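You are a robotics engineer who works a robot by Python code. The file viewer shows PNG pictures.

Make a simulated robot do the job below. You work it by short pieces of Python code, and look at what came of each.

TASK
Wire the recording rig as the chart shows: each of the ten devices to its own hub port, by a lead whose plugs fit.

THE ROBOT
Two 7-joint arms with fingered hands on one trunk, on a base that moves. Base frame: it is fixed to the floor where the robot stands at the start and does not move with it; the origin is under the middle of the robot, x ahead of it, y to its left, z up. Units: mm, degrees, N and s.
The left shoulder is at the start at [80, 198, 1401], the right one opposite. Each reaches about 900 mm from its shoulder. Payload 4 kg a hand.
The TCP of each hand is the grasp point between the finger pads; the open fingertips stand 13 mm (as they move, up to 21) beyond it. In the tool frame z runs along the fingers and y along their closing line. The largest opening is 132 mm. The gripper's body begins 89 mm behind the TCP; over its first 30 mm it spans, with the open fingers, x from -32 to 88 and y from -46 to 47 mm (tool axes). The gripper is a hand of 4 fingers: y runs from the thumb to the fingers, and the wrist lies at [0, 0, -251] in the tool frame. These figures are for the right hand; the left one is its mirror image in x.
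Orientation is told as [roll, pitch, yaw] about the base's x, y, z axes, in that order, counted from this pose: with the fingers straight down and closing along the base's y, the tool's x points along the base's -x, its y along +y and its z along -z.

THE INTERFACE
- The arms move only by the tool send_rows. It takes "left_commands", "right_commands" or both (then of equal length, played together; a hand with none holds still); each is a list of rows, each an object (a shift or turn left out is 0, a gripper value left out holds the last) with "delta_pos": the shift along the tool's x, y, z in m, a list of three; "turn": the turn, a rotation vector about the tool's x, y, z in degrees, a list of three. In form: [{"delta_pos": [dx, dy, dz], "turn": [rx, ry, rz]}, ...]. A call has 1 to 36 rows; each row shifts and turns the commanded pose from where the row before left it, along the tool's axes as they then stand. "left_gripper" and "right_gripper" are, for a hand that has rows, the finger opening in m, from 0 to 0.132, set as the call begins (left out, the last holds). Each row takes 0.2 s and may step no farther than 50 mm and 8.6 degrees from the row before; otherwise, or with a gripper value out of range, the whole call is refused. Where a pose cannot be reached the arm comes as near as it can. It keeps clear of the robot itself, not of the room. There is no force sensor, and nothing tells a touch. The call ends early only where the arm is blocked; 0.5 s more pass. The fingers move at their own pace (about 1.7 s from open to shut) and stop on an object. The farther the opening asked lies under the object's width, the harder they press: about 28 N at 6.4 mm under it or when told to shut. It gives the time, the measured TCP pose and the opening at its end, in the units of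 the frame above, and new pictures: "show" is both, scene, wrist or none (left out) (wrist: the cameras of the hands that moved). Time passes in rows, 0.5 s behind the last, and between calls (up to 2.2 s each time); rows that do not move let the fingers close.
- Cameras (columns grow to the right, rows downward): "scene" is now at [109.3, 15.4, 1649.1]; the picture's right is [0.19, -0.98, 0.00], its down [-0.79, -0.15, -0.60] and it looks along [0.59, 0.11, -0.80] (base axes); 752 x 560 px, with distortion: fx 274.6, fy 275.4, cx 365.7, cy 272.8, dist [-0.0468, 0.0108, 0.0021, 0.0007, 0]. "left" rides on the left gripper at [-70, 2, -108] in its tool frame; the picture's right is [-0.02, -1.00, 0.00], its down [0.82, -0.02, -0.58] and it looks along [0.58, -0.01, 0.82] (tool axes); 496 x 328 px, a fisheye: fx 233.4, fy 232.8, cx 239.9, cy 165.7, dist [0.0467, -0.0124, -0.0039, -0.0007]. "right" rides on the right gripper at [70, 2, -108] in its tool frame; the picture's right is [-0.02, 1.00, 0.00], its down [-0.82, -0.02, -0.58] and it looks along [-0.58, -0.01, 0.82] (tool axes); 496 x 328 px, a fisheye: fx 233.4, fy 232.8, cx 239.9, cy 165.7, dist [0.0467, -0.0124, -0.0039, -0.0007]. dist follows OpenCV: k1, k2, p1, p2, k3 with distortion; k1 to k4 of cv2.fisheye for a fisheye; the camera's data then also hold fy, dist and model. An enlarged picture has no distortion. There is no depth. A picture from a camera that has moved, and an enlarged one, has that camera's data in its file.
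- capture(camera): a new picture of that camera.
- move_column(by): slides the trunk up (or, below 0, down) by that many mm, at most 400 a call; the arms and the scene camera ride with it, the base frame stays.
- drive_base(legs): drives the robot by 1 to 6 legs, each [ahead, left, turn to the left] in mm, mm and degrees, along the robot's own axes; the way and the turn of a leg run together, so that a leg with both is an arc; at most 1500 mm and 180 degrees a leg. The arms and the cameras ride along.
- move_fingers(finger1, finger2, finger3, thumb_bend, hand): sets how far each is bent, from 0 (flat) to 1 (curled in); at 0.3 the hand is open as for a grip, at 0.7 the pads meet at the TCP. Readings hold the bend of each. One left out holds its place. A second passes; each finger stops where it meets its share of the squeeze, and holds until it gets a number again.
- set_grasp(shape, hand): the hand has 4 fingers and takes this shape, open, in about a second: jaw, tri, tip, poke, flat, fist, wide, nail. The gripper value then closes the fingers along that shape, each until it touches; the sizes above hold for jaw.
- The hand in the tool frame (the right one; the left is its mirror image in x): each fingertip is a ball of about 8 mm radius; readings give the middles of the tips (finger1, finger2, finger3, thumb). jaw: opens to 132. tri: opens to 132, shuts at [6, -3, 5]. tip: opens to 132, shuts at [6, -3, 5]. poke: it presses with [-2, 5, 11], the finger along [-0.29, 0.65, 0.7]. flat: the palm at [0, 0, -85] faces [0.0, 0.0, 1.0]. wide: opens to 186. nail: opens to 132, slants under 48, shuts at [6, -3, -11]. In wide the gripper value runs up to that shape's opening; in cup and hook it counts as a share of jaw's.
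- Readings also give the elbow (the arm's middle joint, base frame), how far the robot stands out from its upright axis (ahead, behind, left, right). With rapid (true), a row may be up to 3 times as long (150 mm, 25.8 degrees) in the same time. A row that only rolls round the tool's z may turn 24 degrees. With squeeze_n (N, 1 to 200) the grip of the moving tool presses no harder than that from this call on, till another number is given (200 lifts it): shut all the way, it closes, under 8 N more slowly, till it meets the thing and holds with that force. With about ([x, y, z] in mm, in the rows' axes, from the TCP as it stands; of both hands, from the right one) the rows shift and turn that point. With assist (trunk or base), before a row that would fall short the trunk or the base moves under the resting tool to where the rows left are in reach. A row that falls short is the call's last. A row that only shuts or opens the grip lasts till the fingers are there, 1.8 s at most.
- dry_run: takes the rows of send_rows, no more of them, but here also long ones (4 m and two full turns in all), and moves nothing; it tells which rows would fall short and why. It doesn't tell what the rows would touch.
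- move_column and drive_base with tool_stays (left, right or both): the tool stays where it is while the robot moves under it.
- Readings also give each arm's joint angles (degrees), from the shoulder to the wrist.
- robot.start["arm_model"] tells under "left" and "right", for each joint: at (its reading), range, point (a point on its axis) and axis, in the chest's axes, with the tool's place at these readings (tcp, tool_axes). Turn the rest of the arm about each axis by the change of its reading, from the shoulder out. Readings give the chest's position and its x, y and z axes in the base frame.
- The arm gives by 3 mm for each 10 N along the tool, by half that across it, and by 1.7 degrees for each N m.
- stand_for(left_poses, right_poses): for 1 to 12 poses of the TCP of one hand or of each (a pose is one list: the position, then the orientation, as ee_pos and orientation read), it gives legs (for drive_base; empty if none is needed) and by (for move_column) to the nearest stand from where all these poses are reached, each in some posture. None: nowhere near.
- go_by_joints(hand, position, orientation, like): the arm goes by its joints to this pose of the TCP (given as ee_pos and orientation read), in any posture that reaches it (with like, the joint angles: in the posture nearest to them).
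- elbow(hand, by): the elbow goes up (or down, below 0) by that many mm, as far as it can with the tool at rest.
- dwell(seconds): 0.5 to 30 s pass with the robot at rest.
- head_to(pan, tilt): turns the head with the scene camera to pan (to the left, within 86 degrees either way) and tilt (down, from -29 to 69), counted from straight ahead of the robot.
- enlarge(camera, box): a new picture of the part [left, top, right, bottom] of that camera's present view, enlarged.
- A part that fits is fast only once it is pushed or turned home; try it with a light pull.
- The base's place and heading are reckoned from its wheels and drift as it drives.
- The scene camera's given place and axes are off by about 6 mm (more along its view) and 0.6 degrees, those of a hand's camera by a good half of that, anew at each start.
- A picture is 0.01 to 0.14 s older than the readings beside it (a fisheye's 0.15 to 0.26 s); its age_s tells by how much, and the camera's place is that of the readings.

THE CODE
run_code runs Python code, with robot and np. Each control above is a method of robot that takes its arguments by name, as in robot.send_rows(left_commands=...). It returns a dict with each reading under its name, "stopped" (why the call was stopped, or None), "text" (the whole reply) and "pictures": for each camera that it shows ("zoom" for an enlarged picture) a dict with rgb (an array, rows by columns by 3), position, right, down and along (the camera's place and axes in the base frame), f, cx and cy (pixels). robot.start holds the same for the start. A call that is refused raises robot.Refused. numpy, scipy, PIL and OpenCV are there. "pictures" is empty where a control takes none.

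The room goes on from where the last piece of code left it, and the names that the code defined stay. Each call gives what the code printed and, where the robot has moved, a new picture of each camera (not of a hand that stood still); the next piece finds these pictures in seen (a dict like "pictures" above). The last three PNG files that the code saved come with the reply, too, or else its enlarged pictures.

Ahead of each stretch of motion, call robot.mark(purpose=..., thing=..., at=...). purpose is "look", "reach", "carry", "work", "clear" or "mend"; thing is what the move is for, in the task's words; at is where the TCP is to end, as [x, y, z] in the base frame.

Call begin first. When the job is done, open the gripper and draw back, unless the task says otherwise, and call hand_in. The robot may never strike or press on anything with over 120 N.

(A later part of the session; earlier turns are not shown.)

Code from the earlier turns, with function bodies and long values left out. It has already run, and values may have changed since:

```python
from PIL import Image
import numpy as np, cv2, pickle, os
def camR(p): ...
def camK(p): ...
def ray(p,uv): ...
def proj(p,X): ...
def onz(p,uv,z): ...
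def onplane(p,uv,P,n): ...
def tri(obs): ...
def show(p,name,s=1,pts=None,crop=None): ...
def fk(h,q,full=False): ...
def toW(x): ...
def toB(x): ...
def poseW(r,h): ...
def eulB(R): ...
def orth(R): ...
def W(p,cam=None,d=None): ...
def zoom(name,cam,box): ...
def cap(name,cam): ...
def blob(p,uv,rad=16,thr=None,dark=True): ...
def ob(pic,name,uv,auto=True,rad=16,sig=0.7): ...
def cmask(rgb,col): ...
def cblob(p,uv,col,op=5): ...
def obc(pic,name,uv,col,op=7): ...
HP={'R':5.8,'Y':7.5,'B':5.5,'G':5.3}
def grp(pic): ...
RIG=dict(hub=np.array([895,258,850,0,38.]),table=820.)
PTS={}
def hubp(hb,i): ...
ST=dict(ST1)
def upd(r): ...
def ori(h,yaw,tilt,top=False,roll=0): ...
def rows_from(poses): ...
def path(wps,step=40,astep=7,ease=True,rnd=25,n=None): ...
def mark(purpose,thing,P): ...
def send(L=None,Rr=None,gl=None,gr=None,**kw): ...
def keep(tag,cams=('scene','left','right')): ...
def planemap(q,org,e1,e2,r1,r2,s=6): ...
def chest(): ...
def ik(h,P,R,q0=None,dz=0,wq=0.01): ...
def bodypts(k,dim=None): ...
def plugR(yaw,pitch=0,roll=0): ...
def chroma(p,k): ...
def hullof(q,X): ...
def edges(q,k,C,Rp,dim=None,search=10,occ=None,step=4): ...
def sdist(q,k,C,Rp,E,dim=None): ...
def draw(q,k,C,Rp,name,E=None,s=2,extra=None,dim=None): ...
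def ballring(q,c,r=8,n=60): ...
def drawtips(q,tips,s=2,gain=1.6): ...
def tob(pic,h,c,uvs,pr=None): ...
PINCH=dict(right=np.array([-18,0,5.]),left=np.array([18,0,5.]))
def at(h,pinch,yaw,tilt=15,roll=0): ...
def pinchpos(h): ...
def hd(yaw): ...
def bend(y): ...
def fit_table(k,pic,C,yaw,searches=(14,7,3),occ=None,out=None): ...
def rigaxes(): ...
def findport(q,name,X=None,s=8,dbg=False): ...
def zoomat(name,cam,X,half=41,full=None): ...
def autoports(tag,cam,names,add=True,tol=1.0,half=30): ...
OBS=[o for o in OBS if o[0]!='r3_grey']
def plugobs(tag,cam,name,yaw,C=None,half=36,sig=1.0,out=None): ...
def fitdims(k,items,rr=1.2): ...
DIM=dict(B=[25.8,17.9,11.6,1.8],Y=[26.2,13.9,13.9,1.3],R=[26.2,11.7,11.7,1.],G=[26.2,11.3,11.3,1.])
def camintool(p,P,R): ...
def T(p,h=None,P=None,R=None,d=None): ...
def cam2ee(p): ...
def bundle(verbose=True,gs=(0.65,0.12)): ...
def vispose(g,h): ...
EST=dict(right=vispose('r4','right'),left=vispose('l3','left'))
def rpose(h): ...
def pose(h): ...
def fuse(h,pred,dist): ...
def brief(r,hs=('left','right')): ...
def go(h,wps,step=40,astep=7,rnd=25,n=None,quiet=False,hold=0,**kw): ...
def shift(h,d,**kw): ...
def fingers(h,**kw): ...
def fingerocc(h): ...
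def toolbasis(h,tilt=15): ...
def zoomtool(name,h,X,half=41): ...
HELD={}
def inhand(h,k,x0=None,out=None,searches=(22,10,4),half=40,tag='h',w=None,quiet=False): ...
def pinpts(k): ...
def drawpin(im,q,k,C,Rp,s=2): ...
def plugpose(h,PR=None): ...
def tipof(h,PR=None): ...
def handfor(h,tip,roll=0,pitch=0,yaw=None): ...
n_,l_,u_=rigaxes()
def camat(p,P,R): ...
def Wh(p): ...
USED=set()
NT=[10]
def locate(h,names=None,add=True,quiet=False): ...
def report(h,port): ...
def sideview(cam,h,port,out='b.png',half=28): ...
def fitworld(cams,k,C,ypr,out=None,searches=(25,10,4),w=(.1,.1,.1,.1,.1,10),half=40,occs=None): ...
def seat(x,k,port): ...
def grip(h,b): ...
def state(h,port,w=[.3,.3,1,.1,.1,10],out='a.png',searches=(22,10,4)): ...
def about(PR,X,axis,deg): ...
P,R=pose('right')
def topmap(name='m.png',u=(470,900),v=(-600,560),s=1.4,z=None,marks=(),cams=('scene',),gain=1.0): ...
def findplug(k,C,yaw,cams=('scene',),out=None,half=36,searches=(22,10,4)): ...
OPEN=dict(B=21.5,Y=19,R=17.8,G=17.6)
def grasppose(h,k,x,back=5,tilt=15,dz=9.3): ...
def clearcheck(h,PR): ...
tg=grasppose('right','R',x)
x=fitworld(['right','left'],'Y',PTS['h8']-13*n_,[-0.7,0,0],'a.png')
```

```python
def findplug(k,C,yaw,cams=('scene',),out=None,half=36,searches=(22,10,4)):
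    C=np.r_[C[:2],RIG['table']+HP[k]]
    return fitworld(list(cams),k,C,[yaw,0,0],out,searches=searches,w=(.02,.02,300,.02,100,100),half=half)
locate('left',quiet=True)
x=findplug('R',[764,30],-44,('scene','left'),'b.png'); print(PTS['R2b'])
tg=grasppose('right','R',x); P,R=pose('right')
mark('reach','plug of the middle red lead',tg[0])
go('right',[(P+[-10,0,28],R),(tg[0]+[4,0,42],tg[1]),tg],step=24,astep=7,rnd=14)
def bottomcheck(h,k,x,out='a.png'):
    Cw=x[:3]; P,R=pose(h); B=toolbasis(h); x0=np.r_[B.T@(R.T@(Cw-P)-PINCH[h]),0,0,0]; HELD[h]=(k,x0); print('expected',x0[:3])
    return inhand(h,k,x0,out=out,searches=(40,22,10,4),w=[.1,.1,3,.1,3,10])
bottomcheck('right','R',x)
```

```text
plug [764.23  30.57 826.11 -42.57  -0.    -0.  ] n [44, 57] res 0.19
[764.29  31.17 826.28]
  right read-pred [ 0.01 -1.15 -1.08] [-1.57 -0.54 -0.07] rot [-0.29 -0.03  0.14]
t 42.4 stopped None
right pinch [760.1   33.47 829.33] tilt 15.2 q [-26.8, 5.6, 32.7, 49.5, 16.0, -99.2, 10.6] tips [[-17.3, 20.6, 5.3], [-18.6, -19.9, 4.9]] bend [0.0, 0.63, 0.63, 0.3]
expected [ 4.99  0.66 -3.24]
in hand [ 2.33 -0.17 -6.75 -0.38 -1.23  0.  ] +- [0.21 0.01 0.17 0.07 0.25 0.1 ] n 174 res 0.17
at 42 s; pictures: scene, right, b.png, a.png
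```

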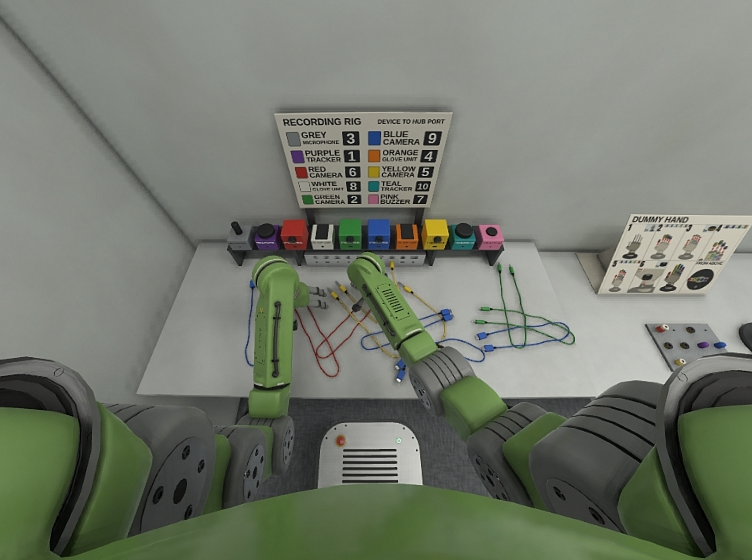

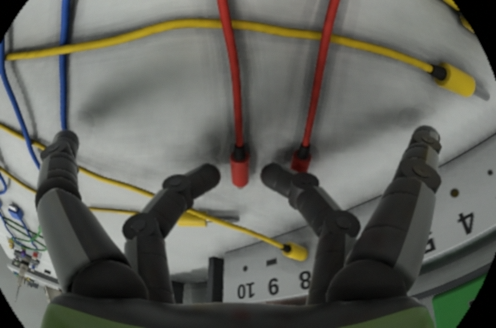

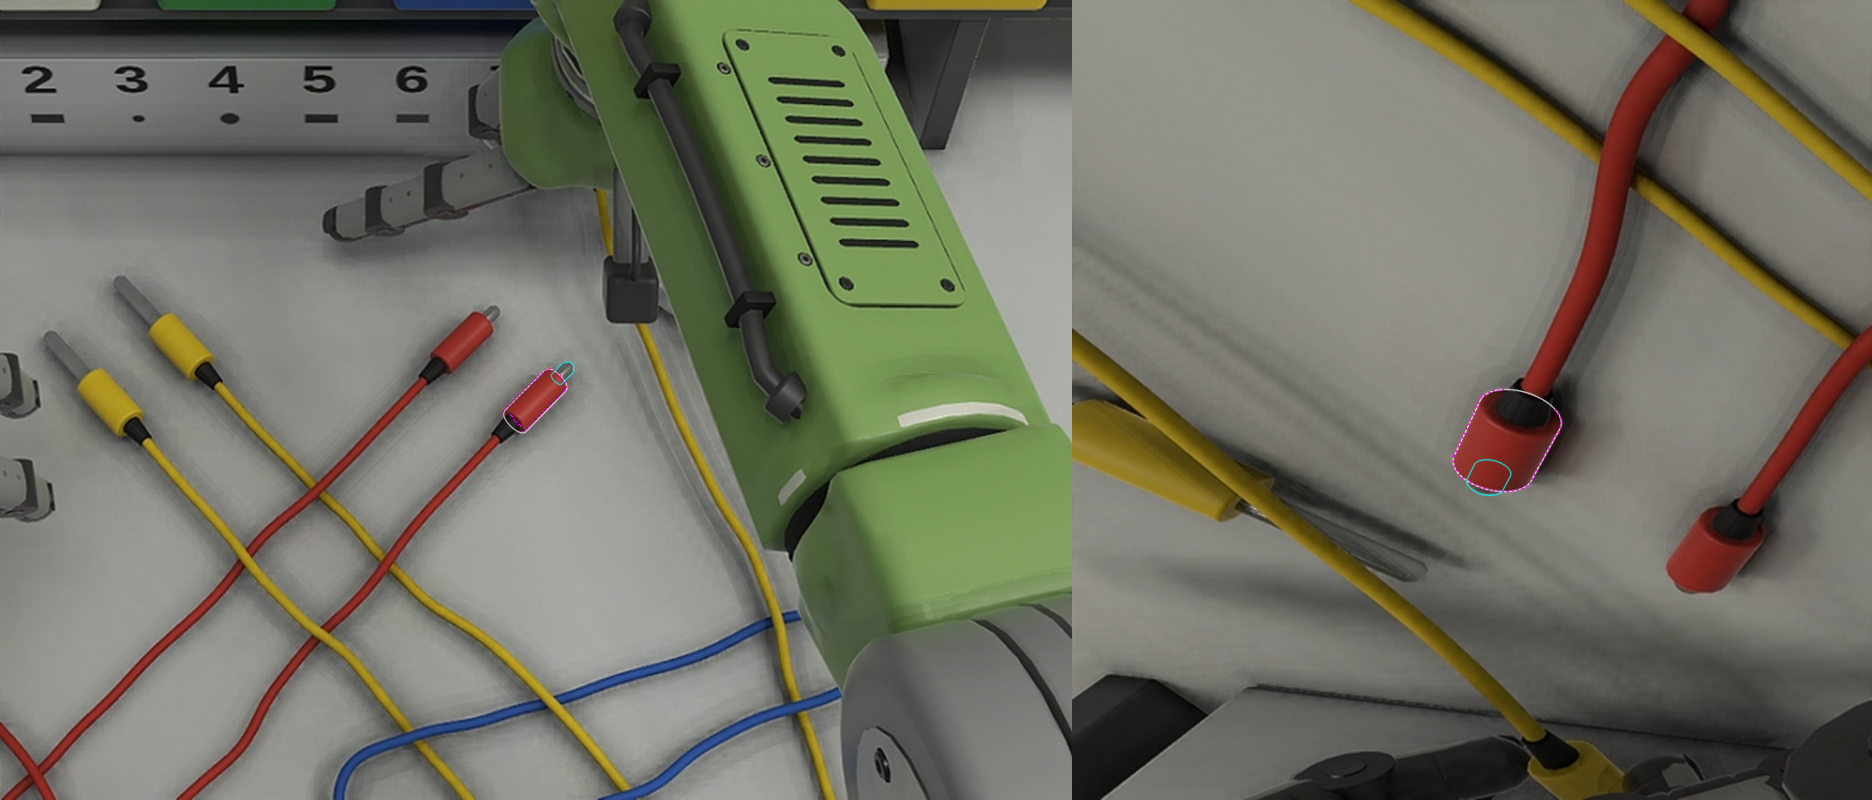

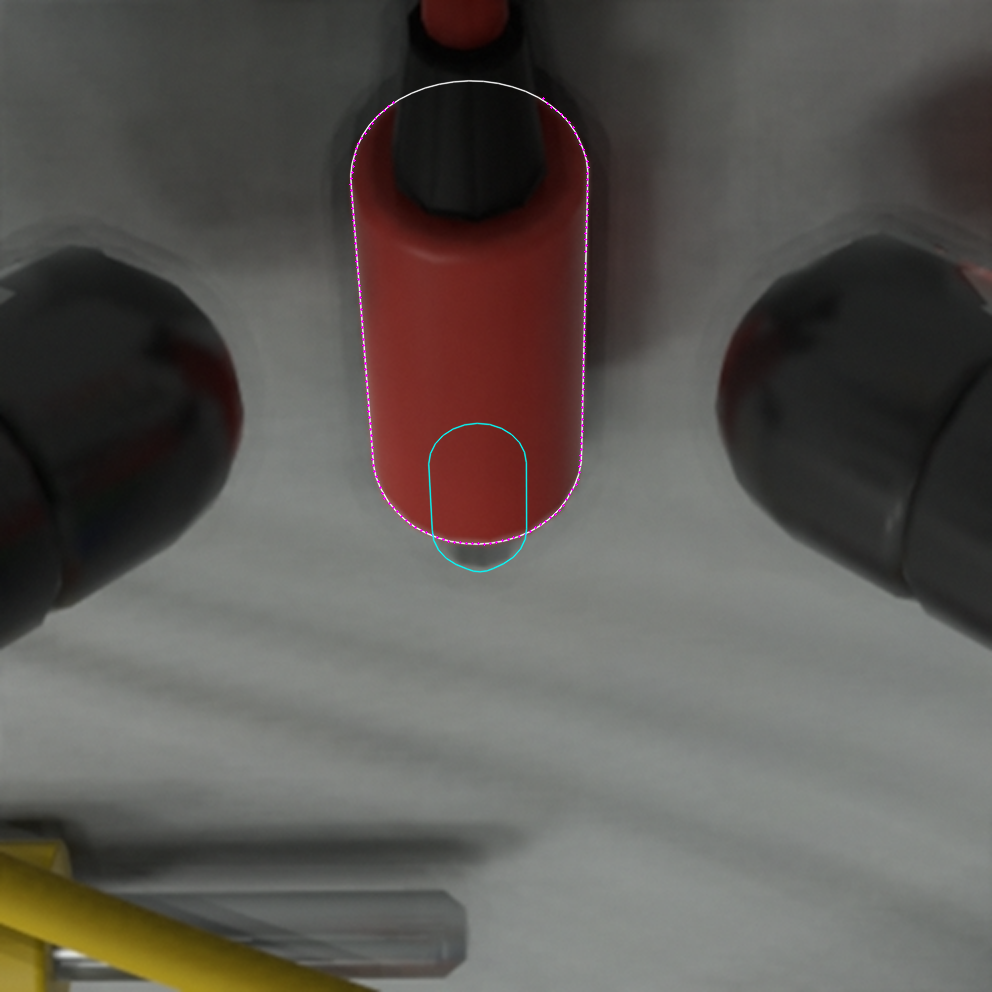

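```python
print(pinchpos('right'),rpose('right')[0],pose('right')[0])
locate('right'); print(pinchpos('right'),plugpose('right')[0])
locate('left',quiet=True)
q=Wh(zoomat('l_x','left',pinchpos('right'),25,Wh(cap('_fleft','left')))); P,R=pose('right')
Image.fromarray(drawtips(q,[P+R@np.array(t) for t in ST['right_fingertips']],2,1.6)).save('b.png')
q=zoomtool('r_x','right',np.array([-18,25,0.]),45); Image.fromarray(drawtips(q,ST['right_fingertips'][1:3],2,1.6)).save('a.png')
```

```text
[760.1   33.47 829.33] [746.79  45.44 828.7 ] [746.31  46.07 829.43]
locate ['h9', 'h10'] corr [ 0.87  0.34  4.77 -0.01 -0.05  0.02] +- [0.7  0.55 0.38 0.09 0.1  0.09] max res 0.6
[760.97  33.81 834.11] [762.59  32.08 827.37]
at 42 s; pictures: b.png, a.png
```

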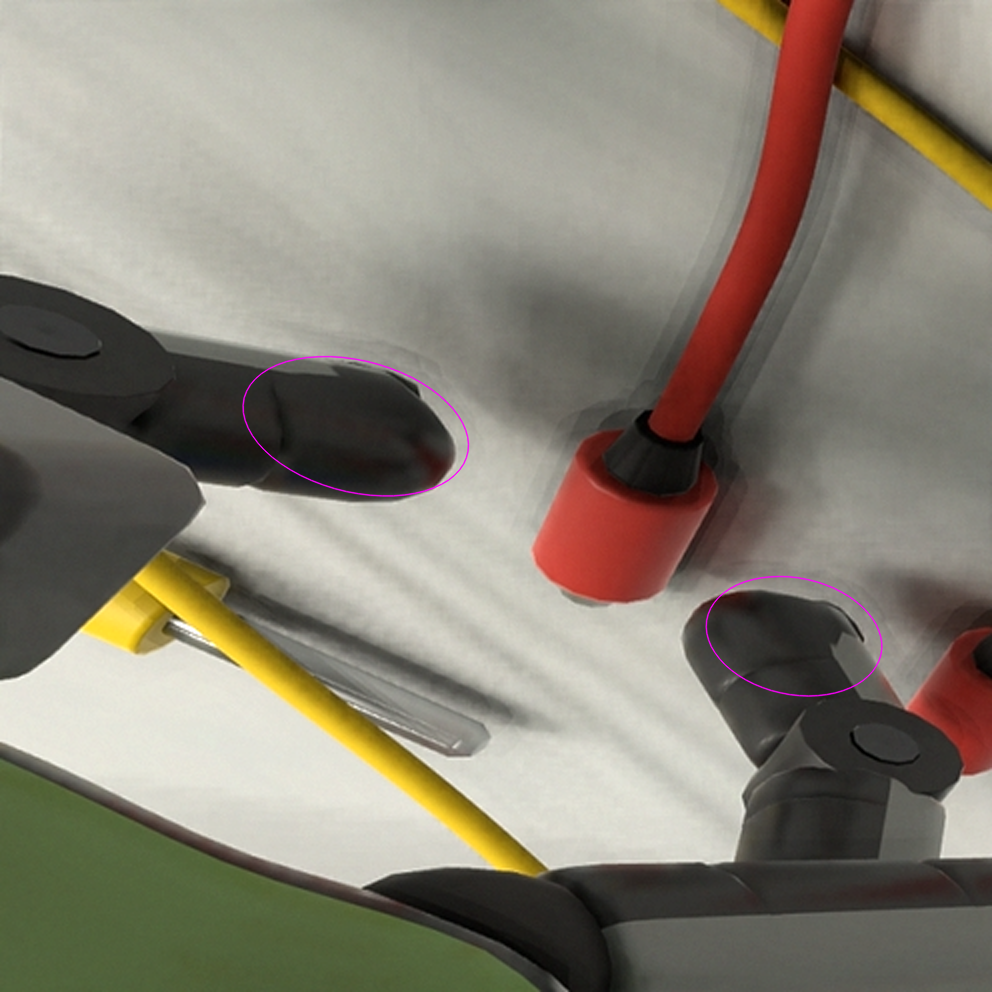

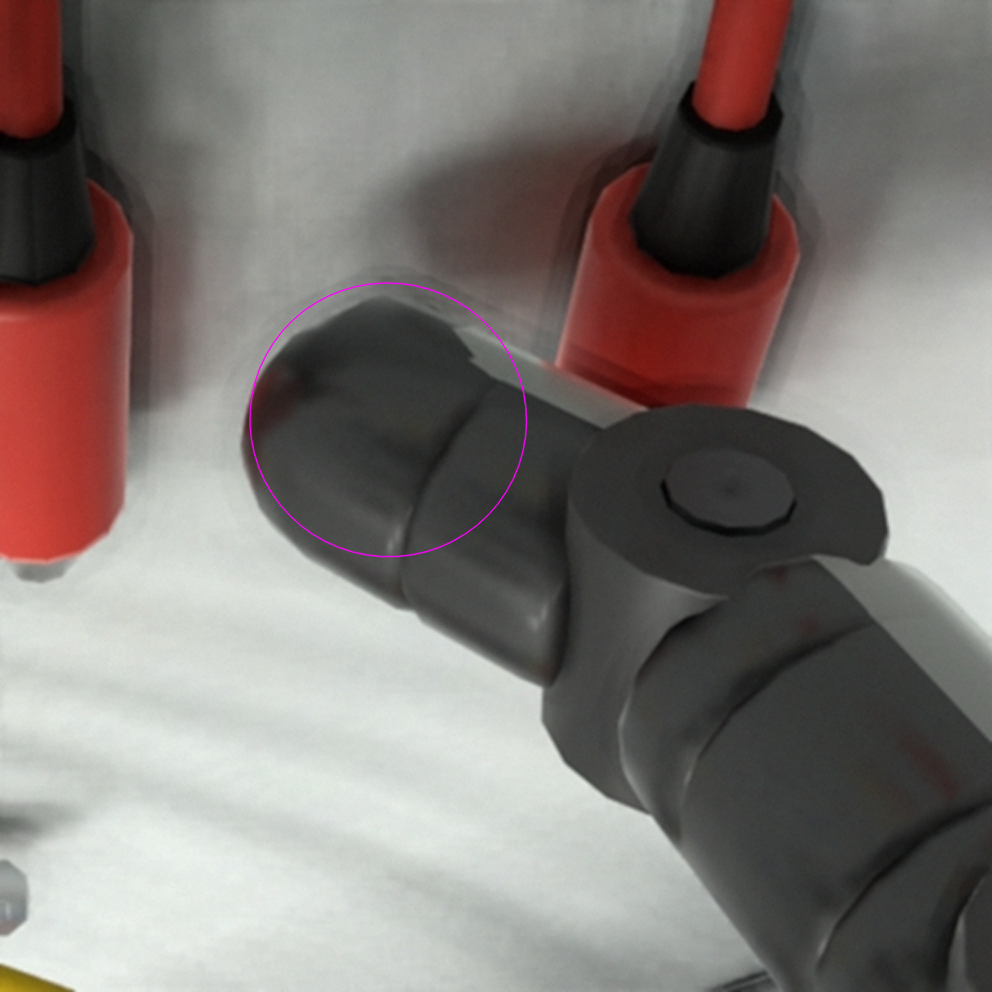

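```python
print(ST['text'])
C,A=chest(); p,r_=fk('right',ST['right_joint angles']); print('fk',C+A@p,'read',rpose('right')[0],'vision',pose('right')[0])
print('left read',rpose('left')[0],'vision',pose('left')[0])
print(W(cap('_fscene','scene'))['position']); o=autoports(99,'scene',['h1','h3','h10','grey','pink','white'],add=False)
x=findplug('R',PTS['R2a'],-44,('right','left'),'b.png')
P,R=pose('right'); print(R.T@(x[:3]-P)-PINCH['right'])
```

```text
time: 42.4
left_ee_pos: [612.2, 412.1, 931.1]
left_orientation: [-0.2, 14.8, -158.8]
left_grip_width: 132.0
left_shape: jaw
left_bend: [0.3, 0.3, 0.3, 0.3]
left_fingertips: [[-18.3, 73.7, 5.2], [17.5, 74.1, 5.1], [17.9, -74.8, 4.9], [-18.5, -74.7, 5.4]]
left_joint angles: [-1.2, 0.8, -1.9, 119.5, 44.0, -130.4, -32.4]
left_elbow: [270.7, 341.1, 1063.2]
right_ee_pos: [724.4, 187.1, 828.7]
right_orientation: [-0.2, -15.2, -31.4]
right_grip_width: 187.1
right_shape: fingers
right_bend: [0.0, 0.63, 0.63, 0.3]
right_fingertips: [[17.6, 103.5, -13.5], [-17.3, 20.6, 5.3], [-18.6, -19.9, 4.9], [18.4, -98.7, -10.0]]
right_joint angles: [-26.8, 5.6, 32.7, 49.5, 16.0, -99.2, 10.6]
right_elbow: [427.0, 36.7, 1121.4]
right joints allow a turn about the tool's z of: [160.0, -180.0]
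trunk travel left (down, up): [-811.0, 29.0]
robot x, y, heading: [195.1, 122.5, 10.8]
stands out: [602.0, 275.0, 291.0, 288.0]
chest position: [195.1, 125.3, 1397.7]
chest axes: [[0.982, 0.1891, -0.002], [-0.1891, 0.982, -0.0005], [0.0019, 0.0009, 1.0]]
head pan, tilt: [0.0, 56.1]
fk [745.33  45.52 831.2 ] read [746.79  45.44 828.7 ] vision [747.17  46.41 834.2 ]
left read [679.58 287.72 931.1 ] vision [678.97 287.95 931.93]
[ 318.02   89.39 1642.93]
  scene h1 size 6.9 6.6 off 0.10 -0.44 
  scene h3 size 4.8 4.8 off 0.02 -0.60 
  scene h10 size 6.8 6.9 off 0.06 -0.65 
  scene grey size 4.4 4.1 off 0.07 -0.11 
  scene pink size 4.9 4.6 off -0.15 -0.52 
  scene white size 8.0 7.9 off 0.02 -0.51 
plug [790.07  59.35 826.11 -42.33  -0.     0.  ] n [89, 45] res 0.49
[-2.04 38.5   8.73]
at 42 s; pictures: b.png
```

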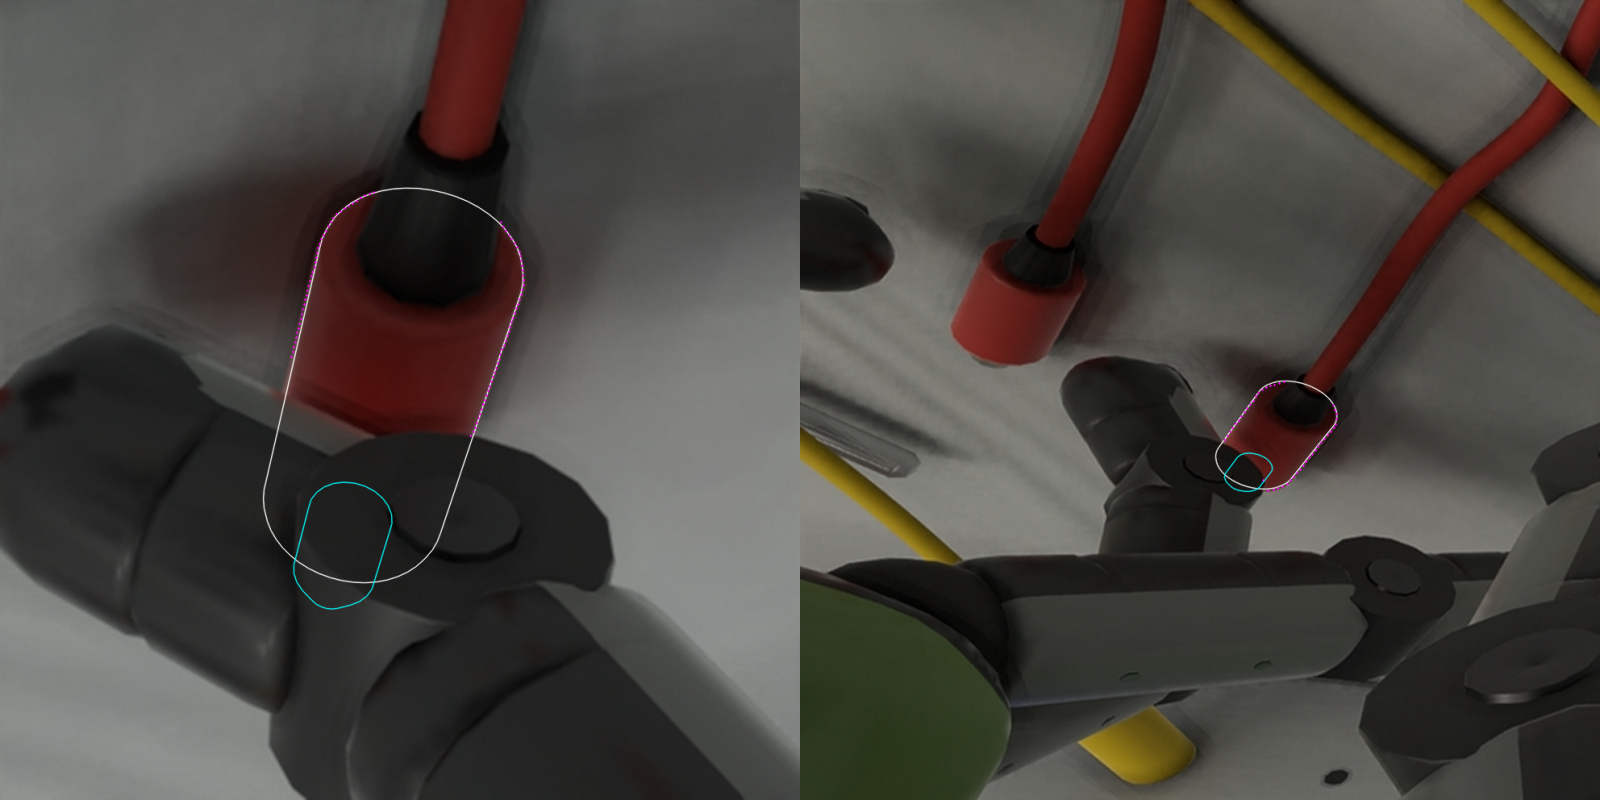

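```python
OBS=[o for o in OBS if not(o[0].startswith('r%d_'%(NT[0]-1)))]
def go(h,wps,step=40,astep=7,rnd=25,n=None,quiet=False,hold=2,**kw):
    pp=path([pose(h)]+wps,step,astep,rnd=rnd,n=n); return play(h,pp,hold,quiet,**kw)
Z0=dict(delta_pos=[0,0,0],turn=[0,0,0])
def play(h,pp,hold=2,quiet=False,expect=None,**kw):
    rows=rows_from(pp)+[Z0]*hold
    r=send(L=rows,**kw) if h=='left' else send(Rr=rows,**kw)
    fuse(h,pp[-1] if expect is None else expect,np.linalg.norm(pp[-1][0]-pp[0][0]))
    if not quiet: brief(r,[h])
    return r
EST['right']=tg
grip('right',0.8); fuse('right',tg,100); locate('right'); print(pinchpos('right'))
x=inhand('right','R',[5,0,-3,0,0,0],out='a.png',searches=(30,22,10,4),w=[.1,.1,1,.1,3,10])
```

```text
t 43.6 stopped None
right pinch [760.54  33.95 829.61] tilt 15.0 q [-26.8, 5.5, 32.7, 49.5, 16.1, -99.0, 10.5] tips [[-18.5, 4.9, 0.5], [-18.5, -15.3, 3.9]] bend [0.0, 0.73, 0.66, 0.19]
  right read-pred [ 1.06 -0.44 -0.98] [-0.65 -0.92 -0.8 ] rot [-0.22 -0.11  0.3 ]
locate ['h4', 'h9', 'h10'] corr [-0.78  0.07 -0.21  0.16  0.   -0.04] +- [0.16 0.27 0.24 0.04 0.1  0.09] max res 0.3
[759.94  33.69 828.92]
in hand [ 3.07 -4.04 -2.15 -0.48  0.01  0.  ] +- [0.3  0.03 0.23 0.12 0.27 0.1 ] n 75 res 0.23
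at 44 s; pictures: scene, right, a.png
```

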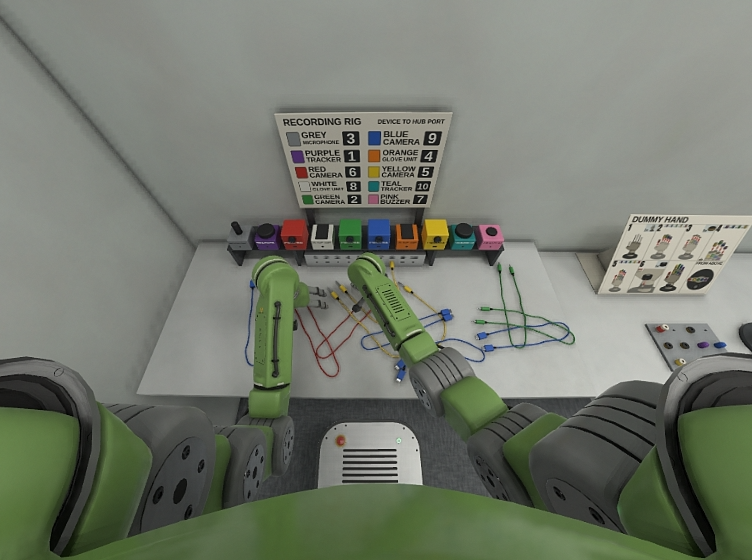

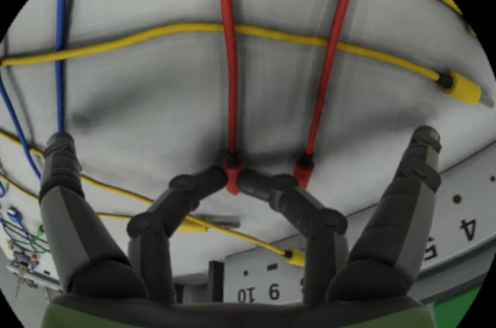

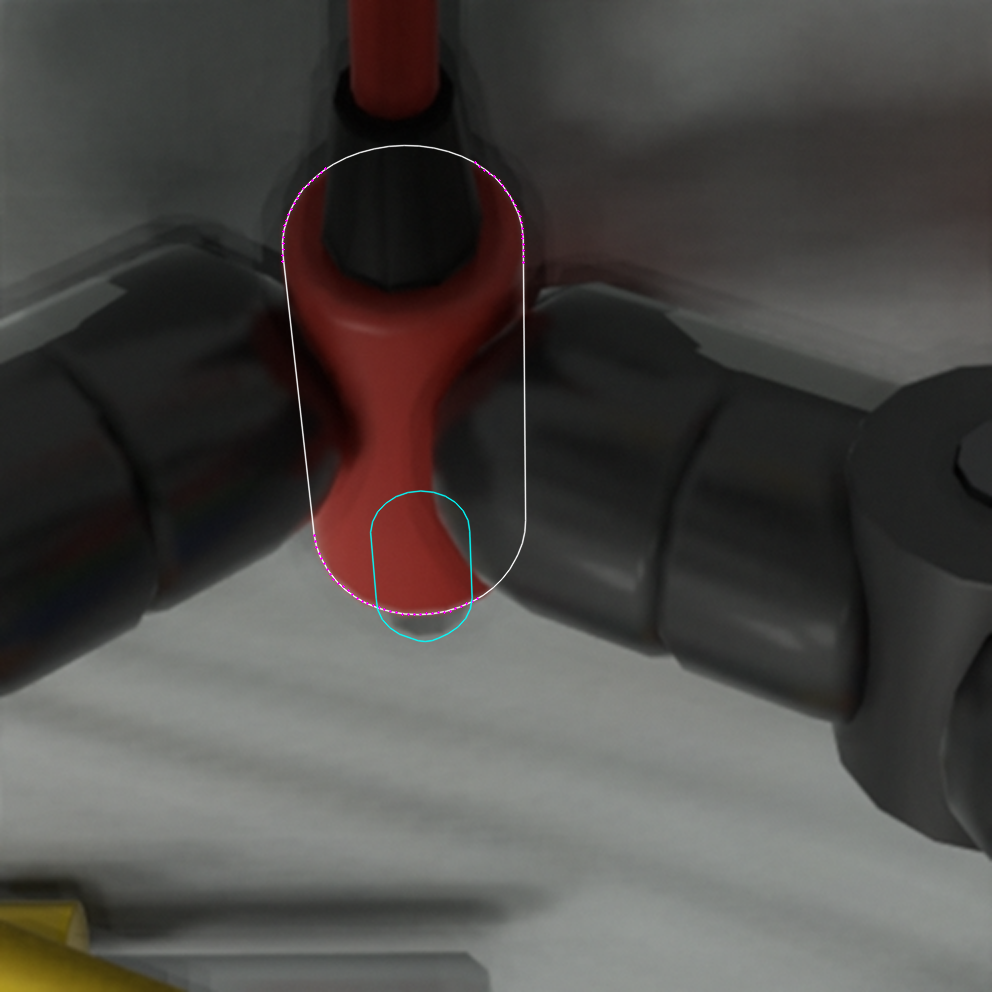

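```python
SHUT=dict(R=0.697,G=0.698,Y=0.695,B=0.682)
mark('mend','plug of the middle red lead',pose('right')[0])
grip('right',SHUT['R']); 
x=inhand('right','R',[3,-1,-2.5,0,0,0],out='a.png',searches=(40,22,10,4),w=[.1,.1,1,.1,3,10])
```

```text
t 44.9 stopped None
right pinch [759.94  33.69 828.92] tilt 15.1 q [-26.8, 5.5, 32.7, 49.5, 16.0, -99.0, 10.5] tips [[-18.1, 11.7, 2.6], [-17.8, -14.0, 3.1]] bend [0.0, 0.68, 0.67, 0.28]
in hand [ 2.41  1.97 -2.2   3.55 -0.86  0.  ] +- [0.36 0.02 0.28 0.09 0.37 0.1 ] n 112 res 0.26
at 45 s; pictures: scene, right, a.png
```

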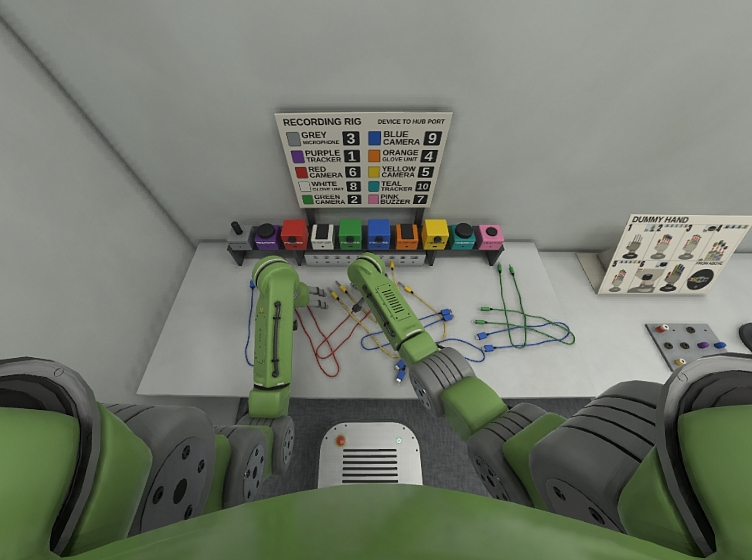

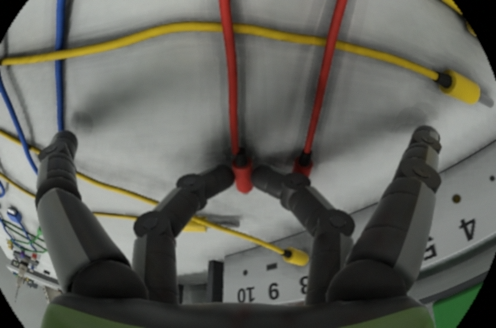

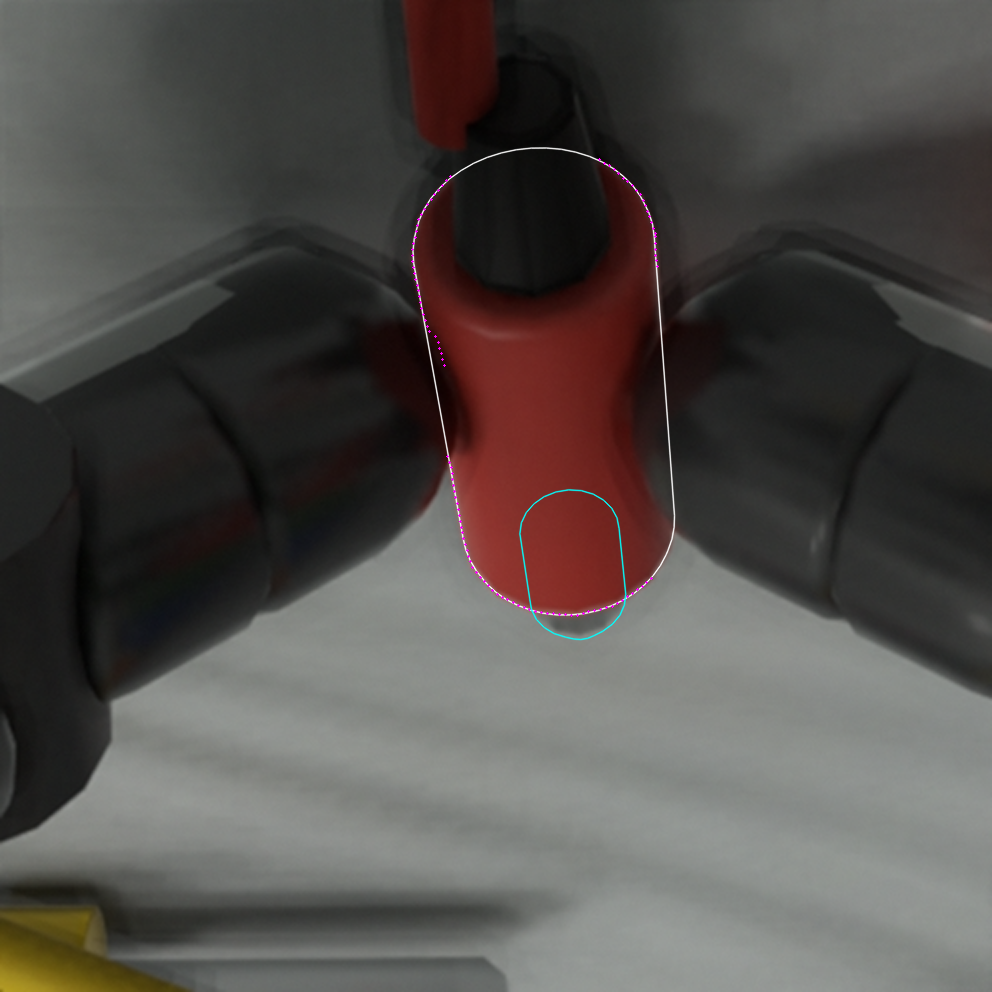

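```python
r=upd(robot.dwell(seconds=0.6)); brief(r,['right'])
x=inhand('right','R',[3,0,-2.5,0,0,0],out='a.png',searches=(50,22,10,4),w=[.1,.1,1,.1,3,10])
```

```text
t 46.9 stopped None
right pinch [759.94  33.69 828.92] tilt 15.1 q [-26.8, 5.4, 32.8, 49.6, 16.0, -99.1, 10.6] tips [[-18.5, 10.7, 2.0], [-18.3, -11.0, 6.1]] bend [0.0, 0.7, 0.68, 0.28]
in hand [ 2.04  0.77 -2.82  2.71  0.17  0.  ] +- [0.32 0.02 0.25 0.1  0.32 0.1 ] n 87 res 0.29
at 47 s; pictures: scene, a.png
```

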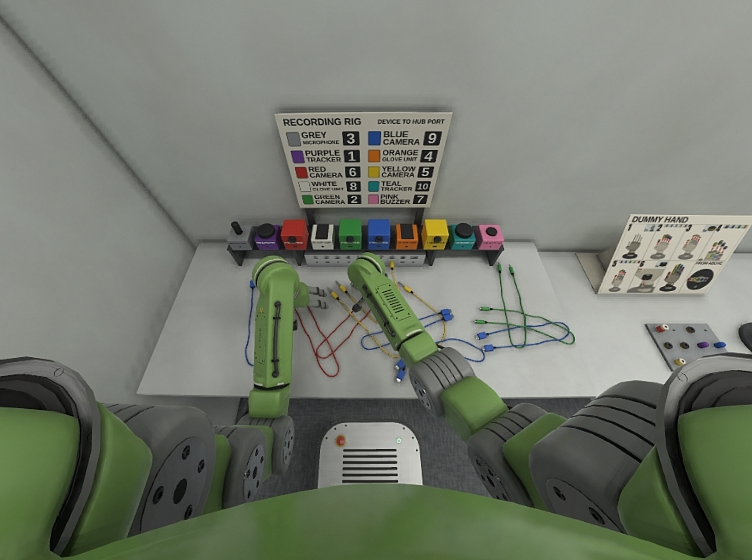

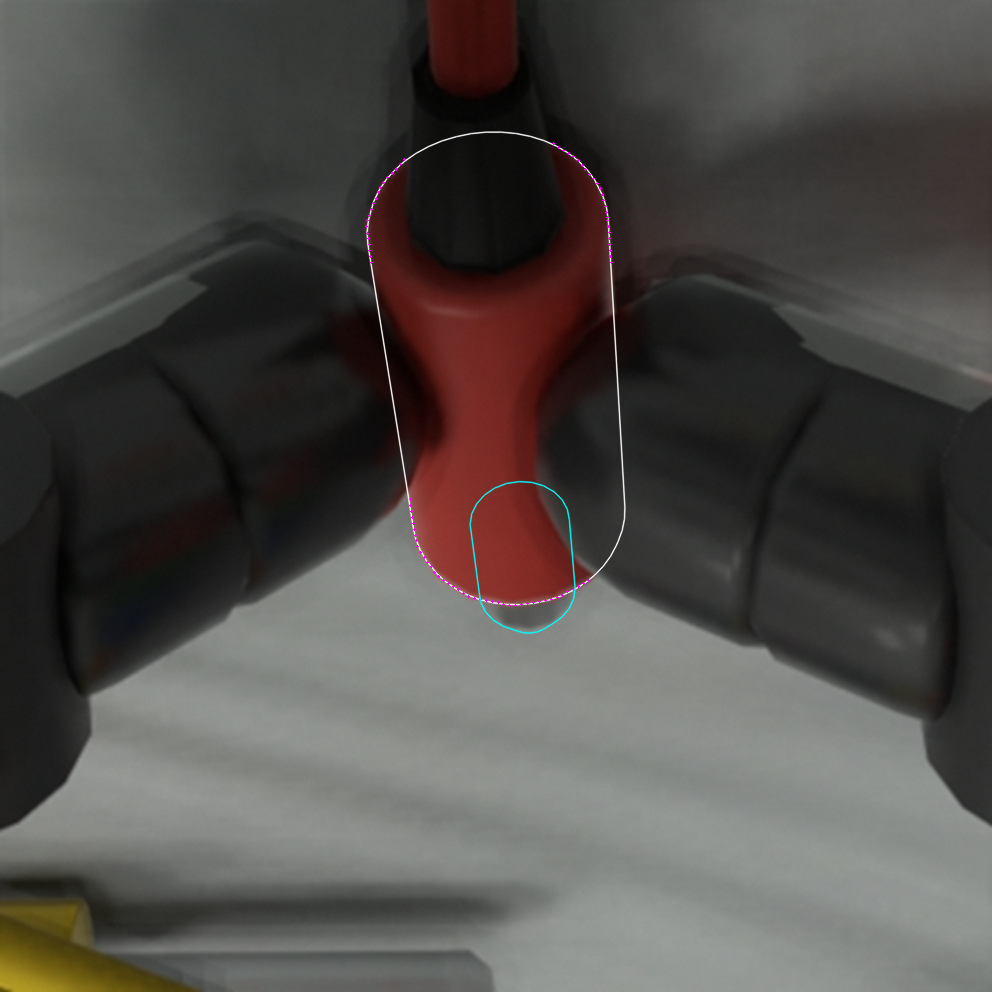

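```python
P,R=pose('right'); tg=handfor('right',PTS['h10']-10*n_); mark('carry','red plug to hub port 10',tg[0])
go('right',[(P+[0,0,14],R)],n=3,hold=2,squeeze_n=14)
x=inhand('right','R',None,out='a.png',searches=(40,22,10,4),w=[.1,.1,1,.1,.1,10])
```

```text
right read-pred [-0.16 -0.36  0.45] [-1.74 -0.12 -0.8 ] rot [-0.08  0.05  0.06]
t 48.4 stopped None
right pinch [759.54  33.6  842.85] tilt 15.1 q [-26.8, 4.2, 35.0, 50.8, 17.4, -101.9, 11.3] tips [[-17.7, 7.0, 1.1], [-18.4, -8.7, 5.2]] bend [0.0, 0.71, 0.69, 0.15]
in hand [ 5.73  4.13 -8.79  8.46 46.49  0.  ] +- [ 3.59  0.16  1.07  4.16 21.51  0.1 ] n 80 res 0.92
at 48 s; pictures: scene, right, a.png
```

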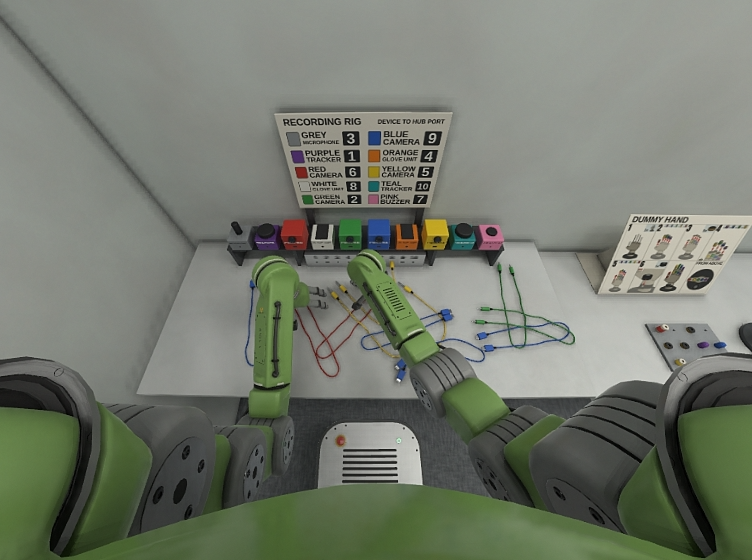

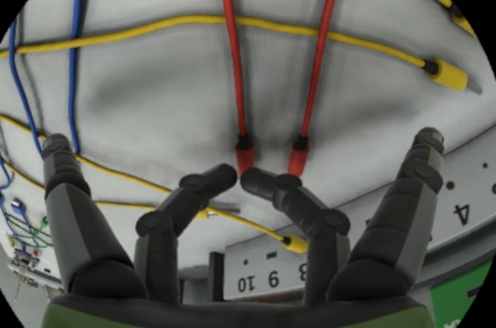

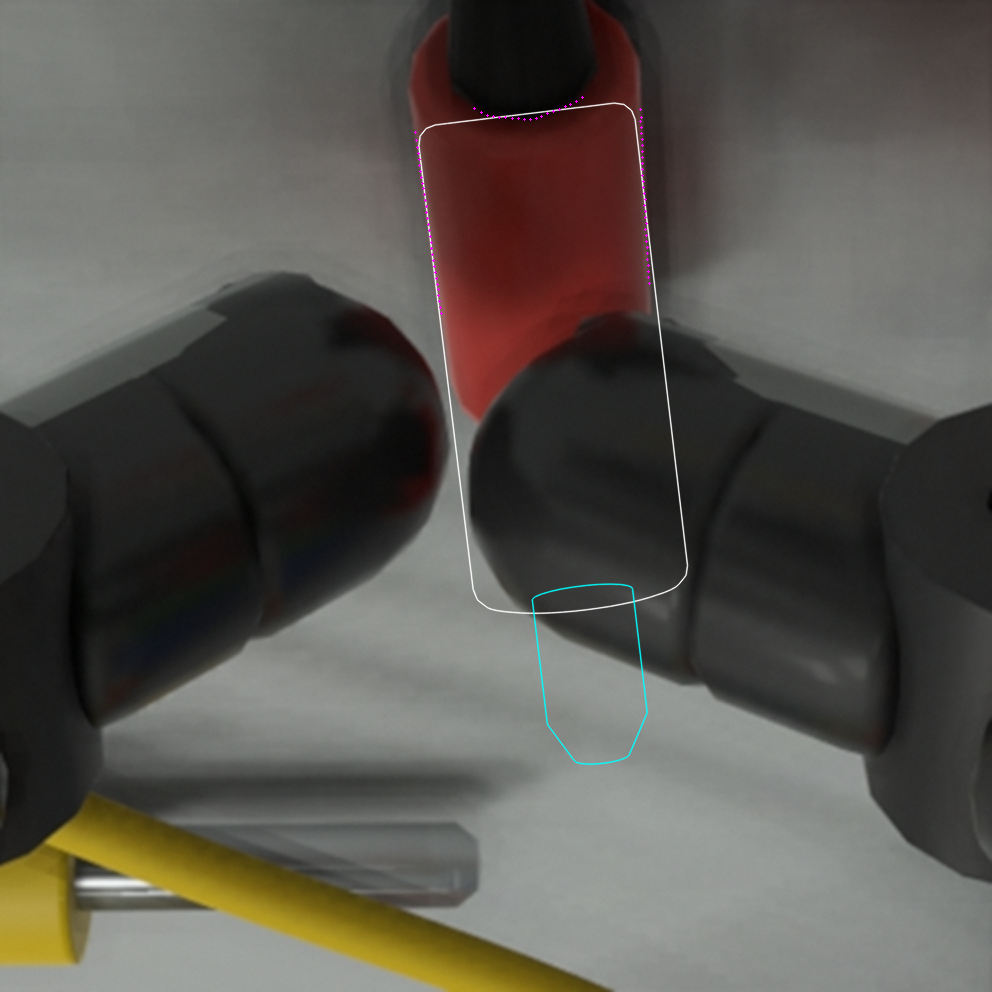

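```python
mark('mend','plug of the middle red lead',pose('right')[0]-[0,0,14])
grip('right',0.645)
locate('right'); locate('left',quiet=True)
x=findplug('R',[764,33],-41,('right','left'),'a.png',searches=(40,22,10,4))
```

```text
t 49.7 stopped None
right pinch [759.54  33.6  842.85] tilt 15.1 q [-26.8, 4.2, 35.0, 50.8, 17.4, -101.9, 11.3] tips [[-18.0, 17.0, 4.7], [-18.0, -18.9, 5.7]] bend [0.0, 0.64, 0.64, 0.23]
locate ['h4', 'h9', 'h10'] corr [ 0.11 -0.01  0.09  0.1  -0.   -0.03] +- [0.15 0.27 0.24 0.04 0.1  0.09] max res 0.4
plug [765.09  33.28 826.11 -39.22   0.     0.  ] n [183, 55] res 0.82
at 50 s; pictures: scene, right, a.png
```

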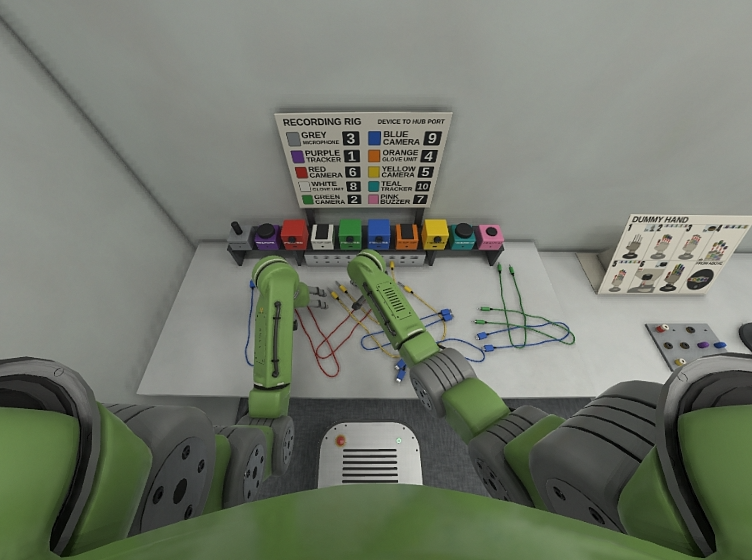

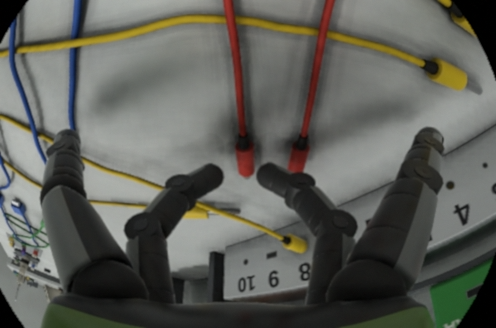

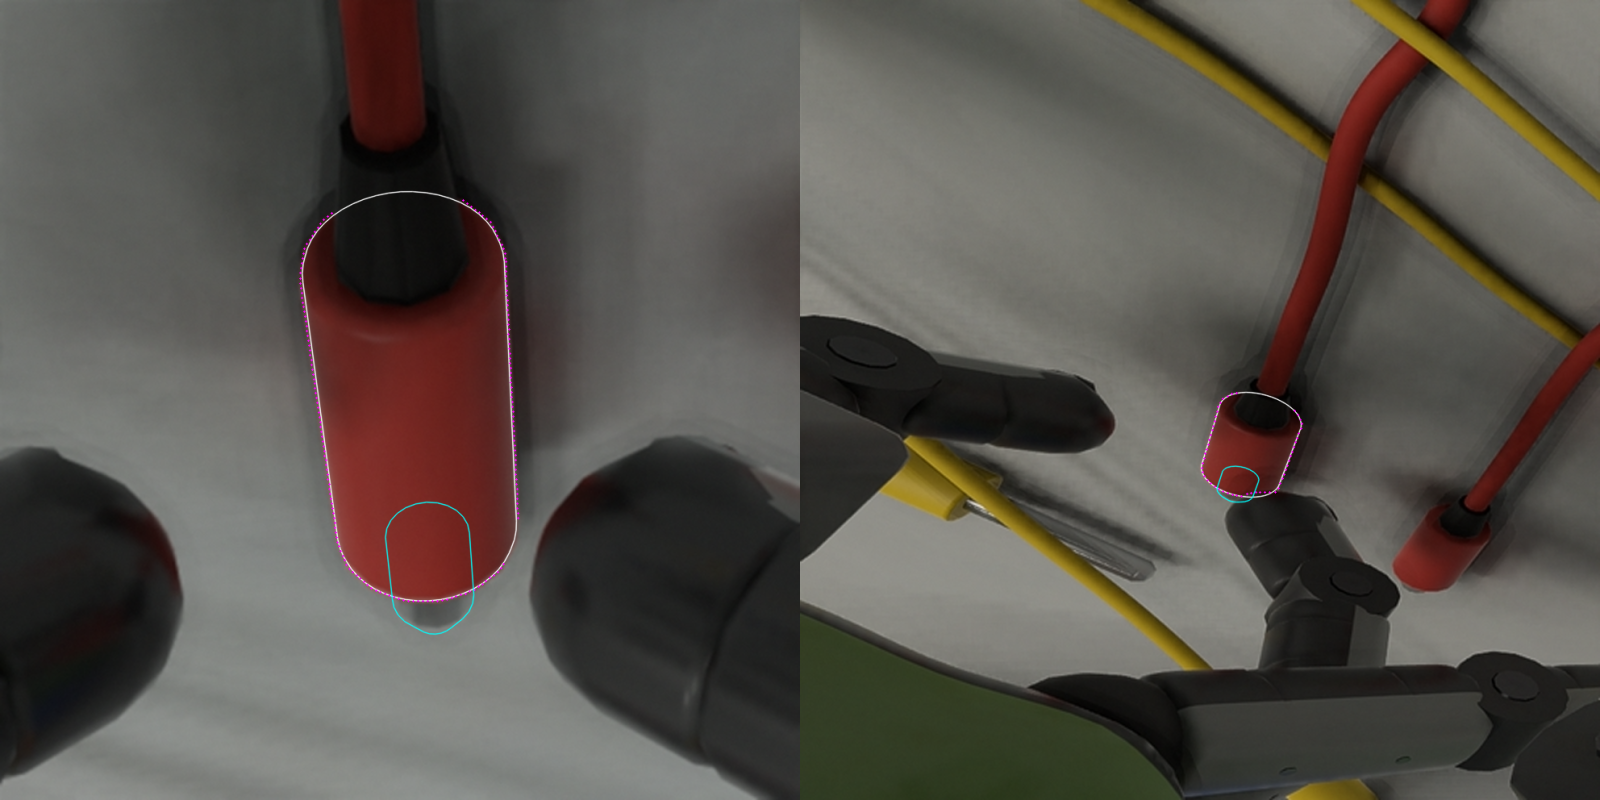

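```python
DIM['R']=[26.4,11.95,11.95,1.1]; HP['R']=5.9
tg=grasppose('right','R',x,back=5,dz=7.3); tg=(tg[0]+0.9*tg[1][:,1],tg[1])
go('right',[tg],n=3,hold=2,squeeze_n=8); locate('right'); print('height',pinchpos('right')[2]-RIG['table'],'cmd 7.3')
bottomcheck('right','R',x)
```

```text
right read-pred [1.38 1.02 3.62] [0.11 1.07 1.42] rot [-0.01  0.   -0.35]
t 51.2 stopped None
right pinch [762.04  37.5  828.71] tilt 15.0 q [-26.7, 5.5, 32.7, 49.7, 16.2, -98.2, 7.4] tips [[-18.3, 17.6, 4.7], [-18.0, -18.9, 5.7]] bend [0.0, 0.64, 0.64, 0.2]
locate ['h4', 'h9', 'h10'] corr [ 0.35 -0.3   1.2   0.12 -0.03 -0.04] +- [0.16 0.26 0.24 0.04 0.1  0.09] max res 0.2
height 9.58347061341874 cmd 7.3
expected [ 4.59 -1.29 -3.78]
in hand [ 4.83 -1.   -4.07  0.45  0.19 -0.  ] +- [0.2  0.01 0.15 0.07 0.23 0.1 ] n 177 res 0.19
at 51 s; pictures: scene, right, a.png
```

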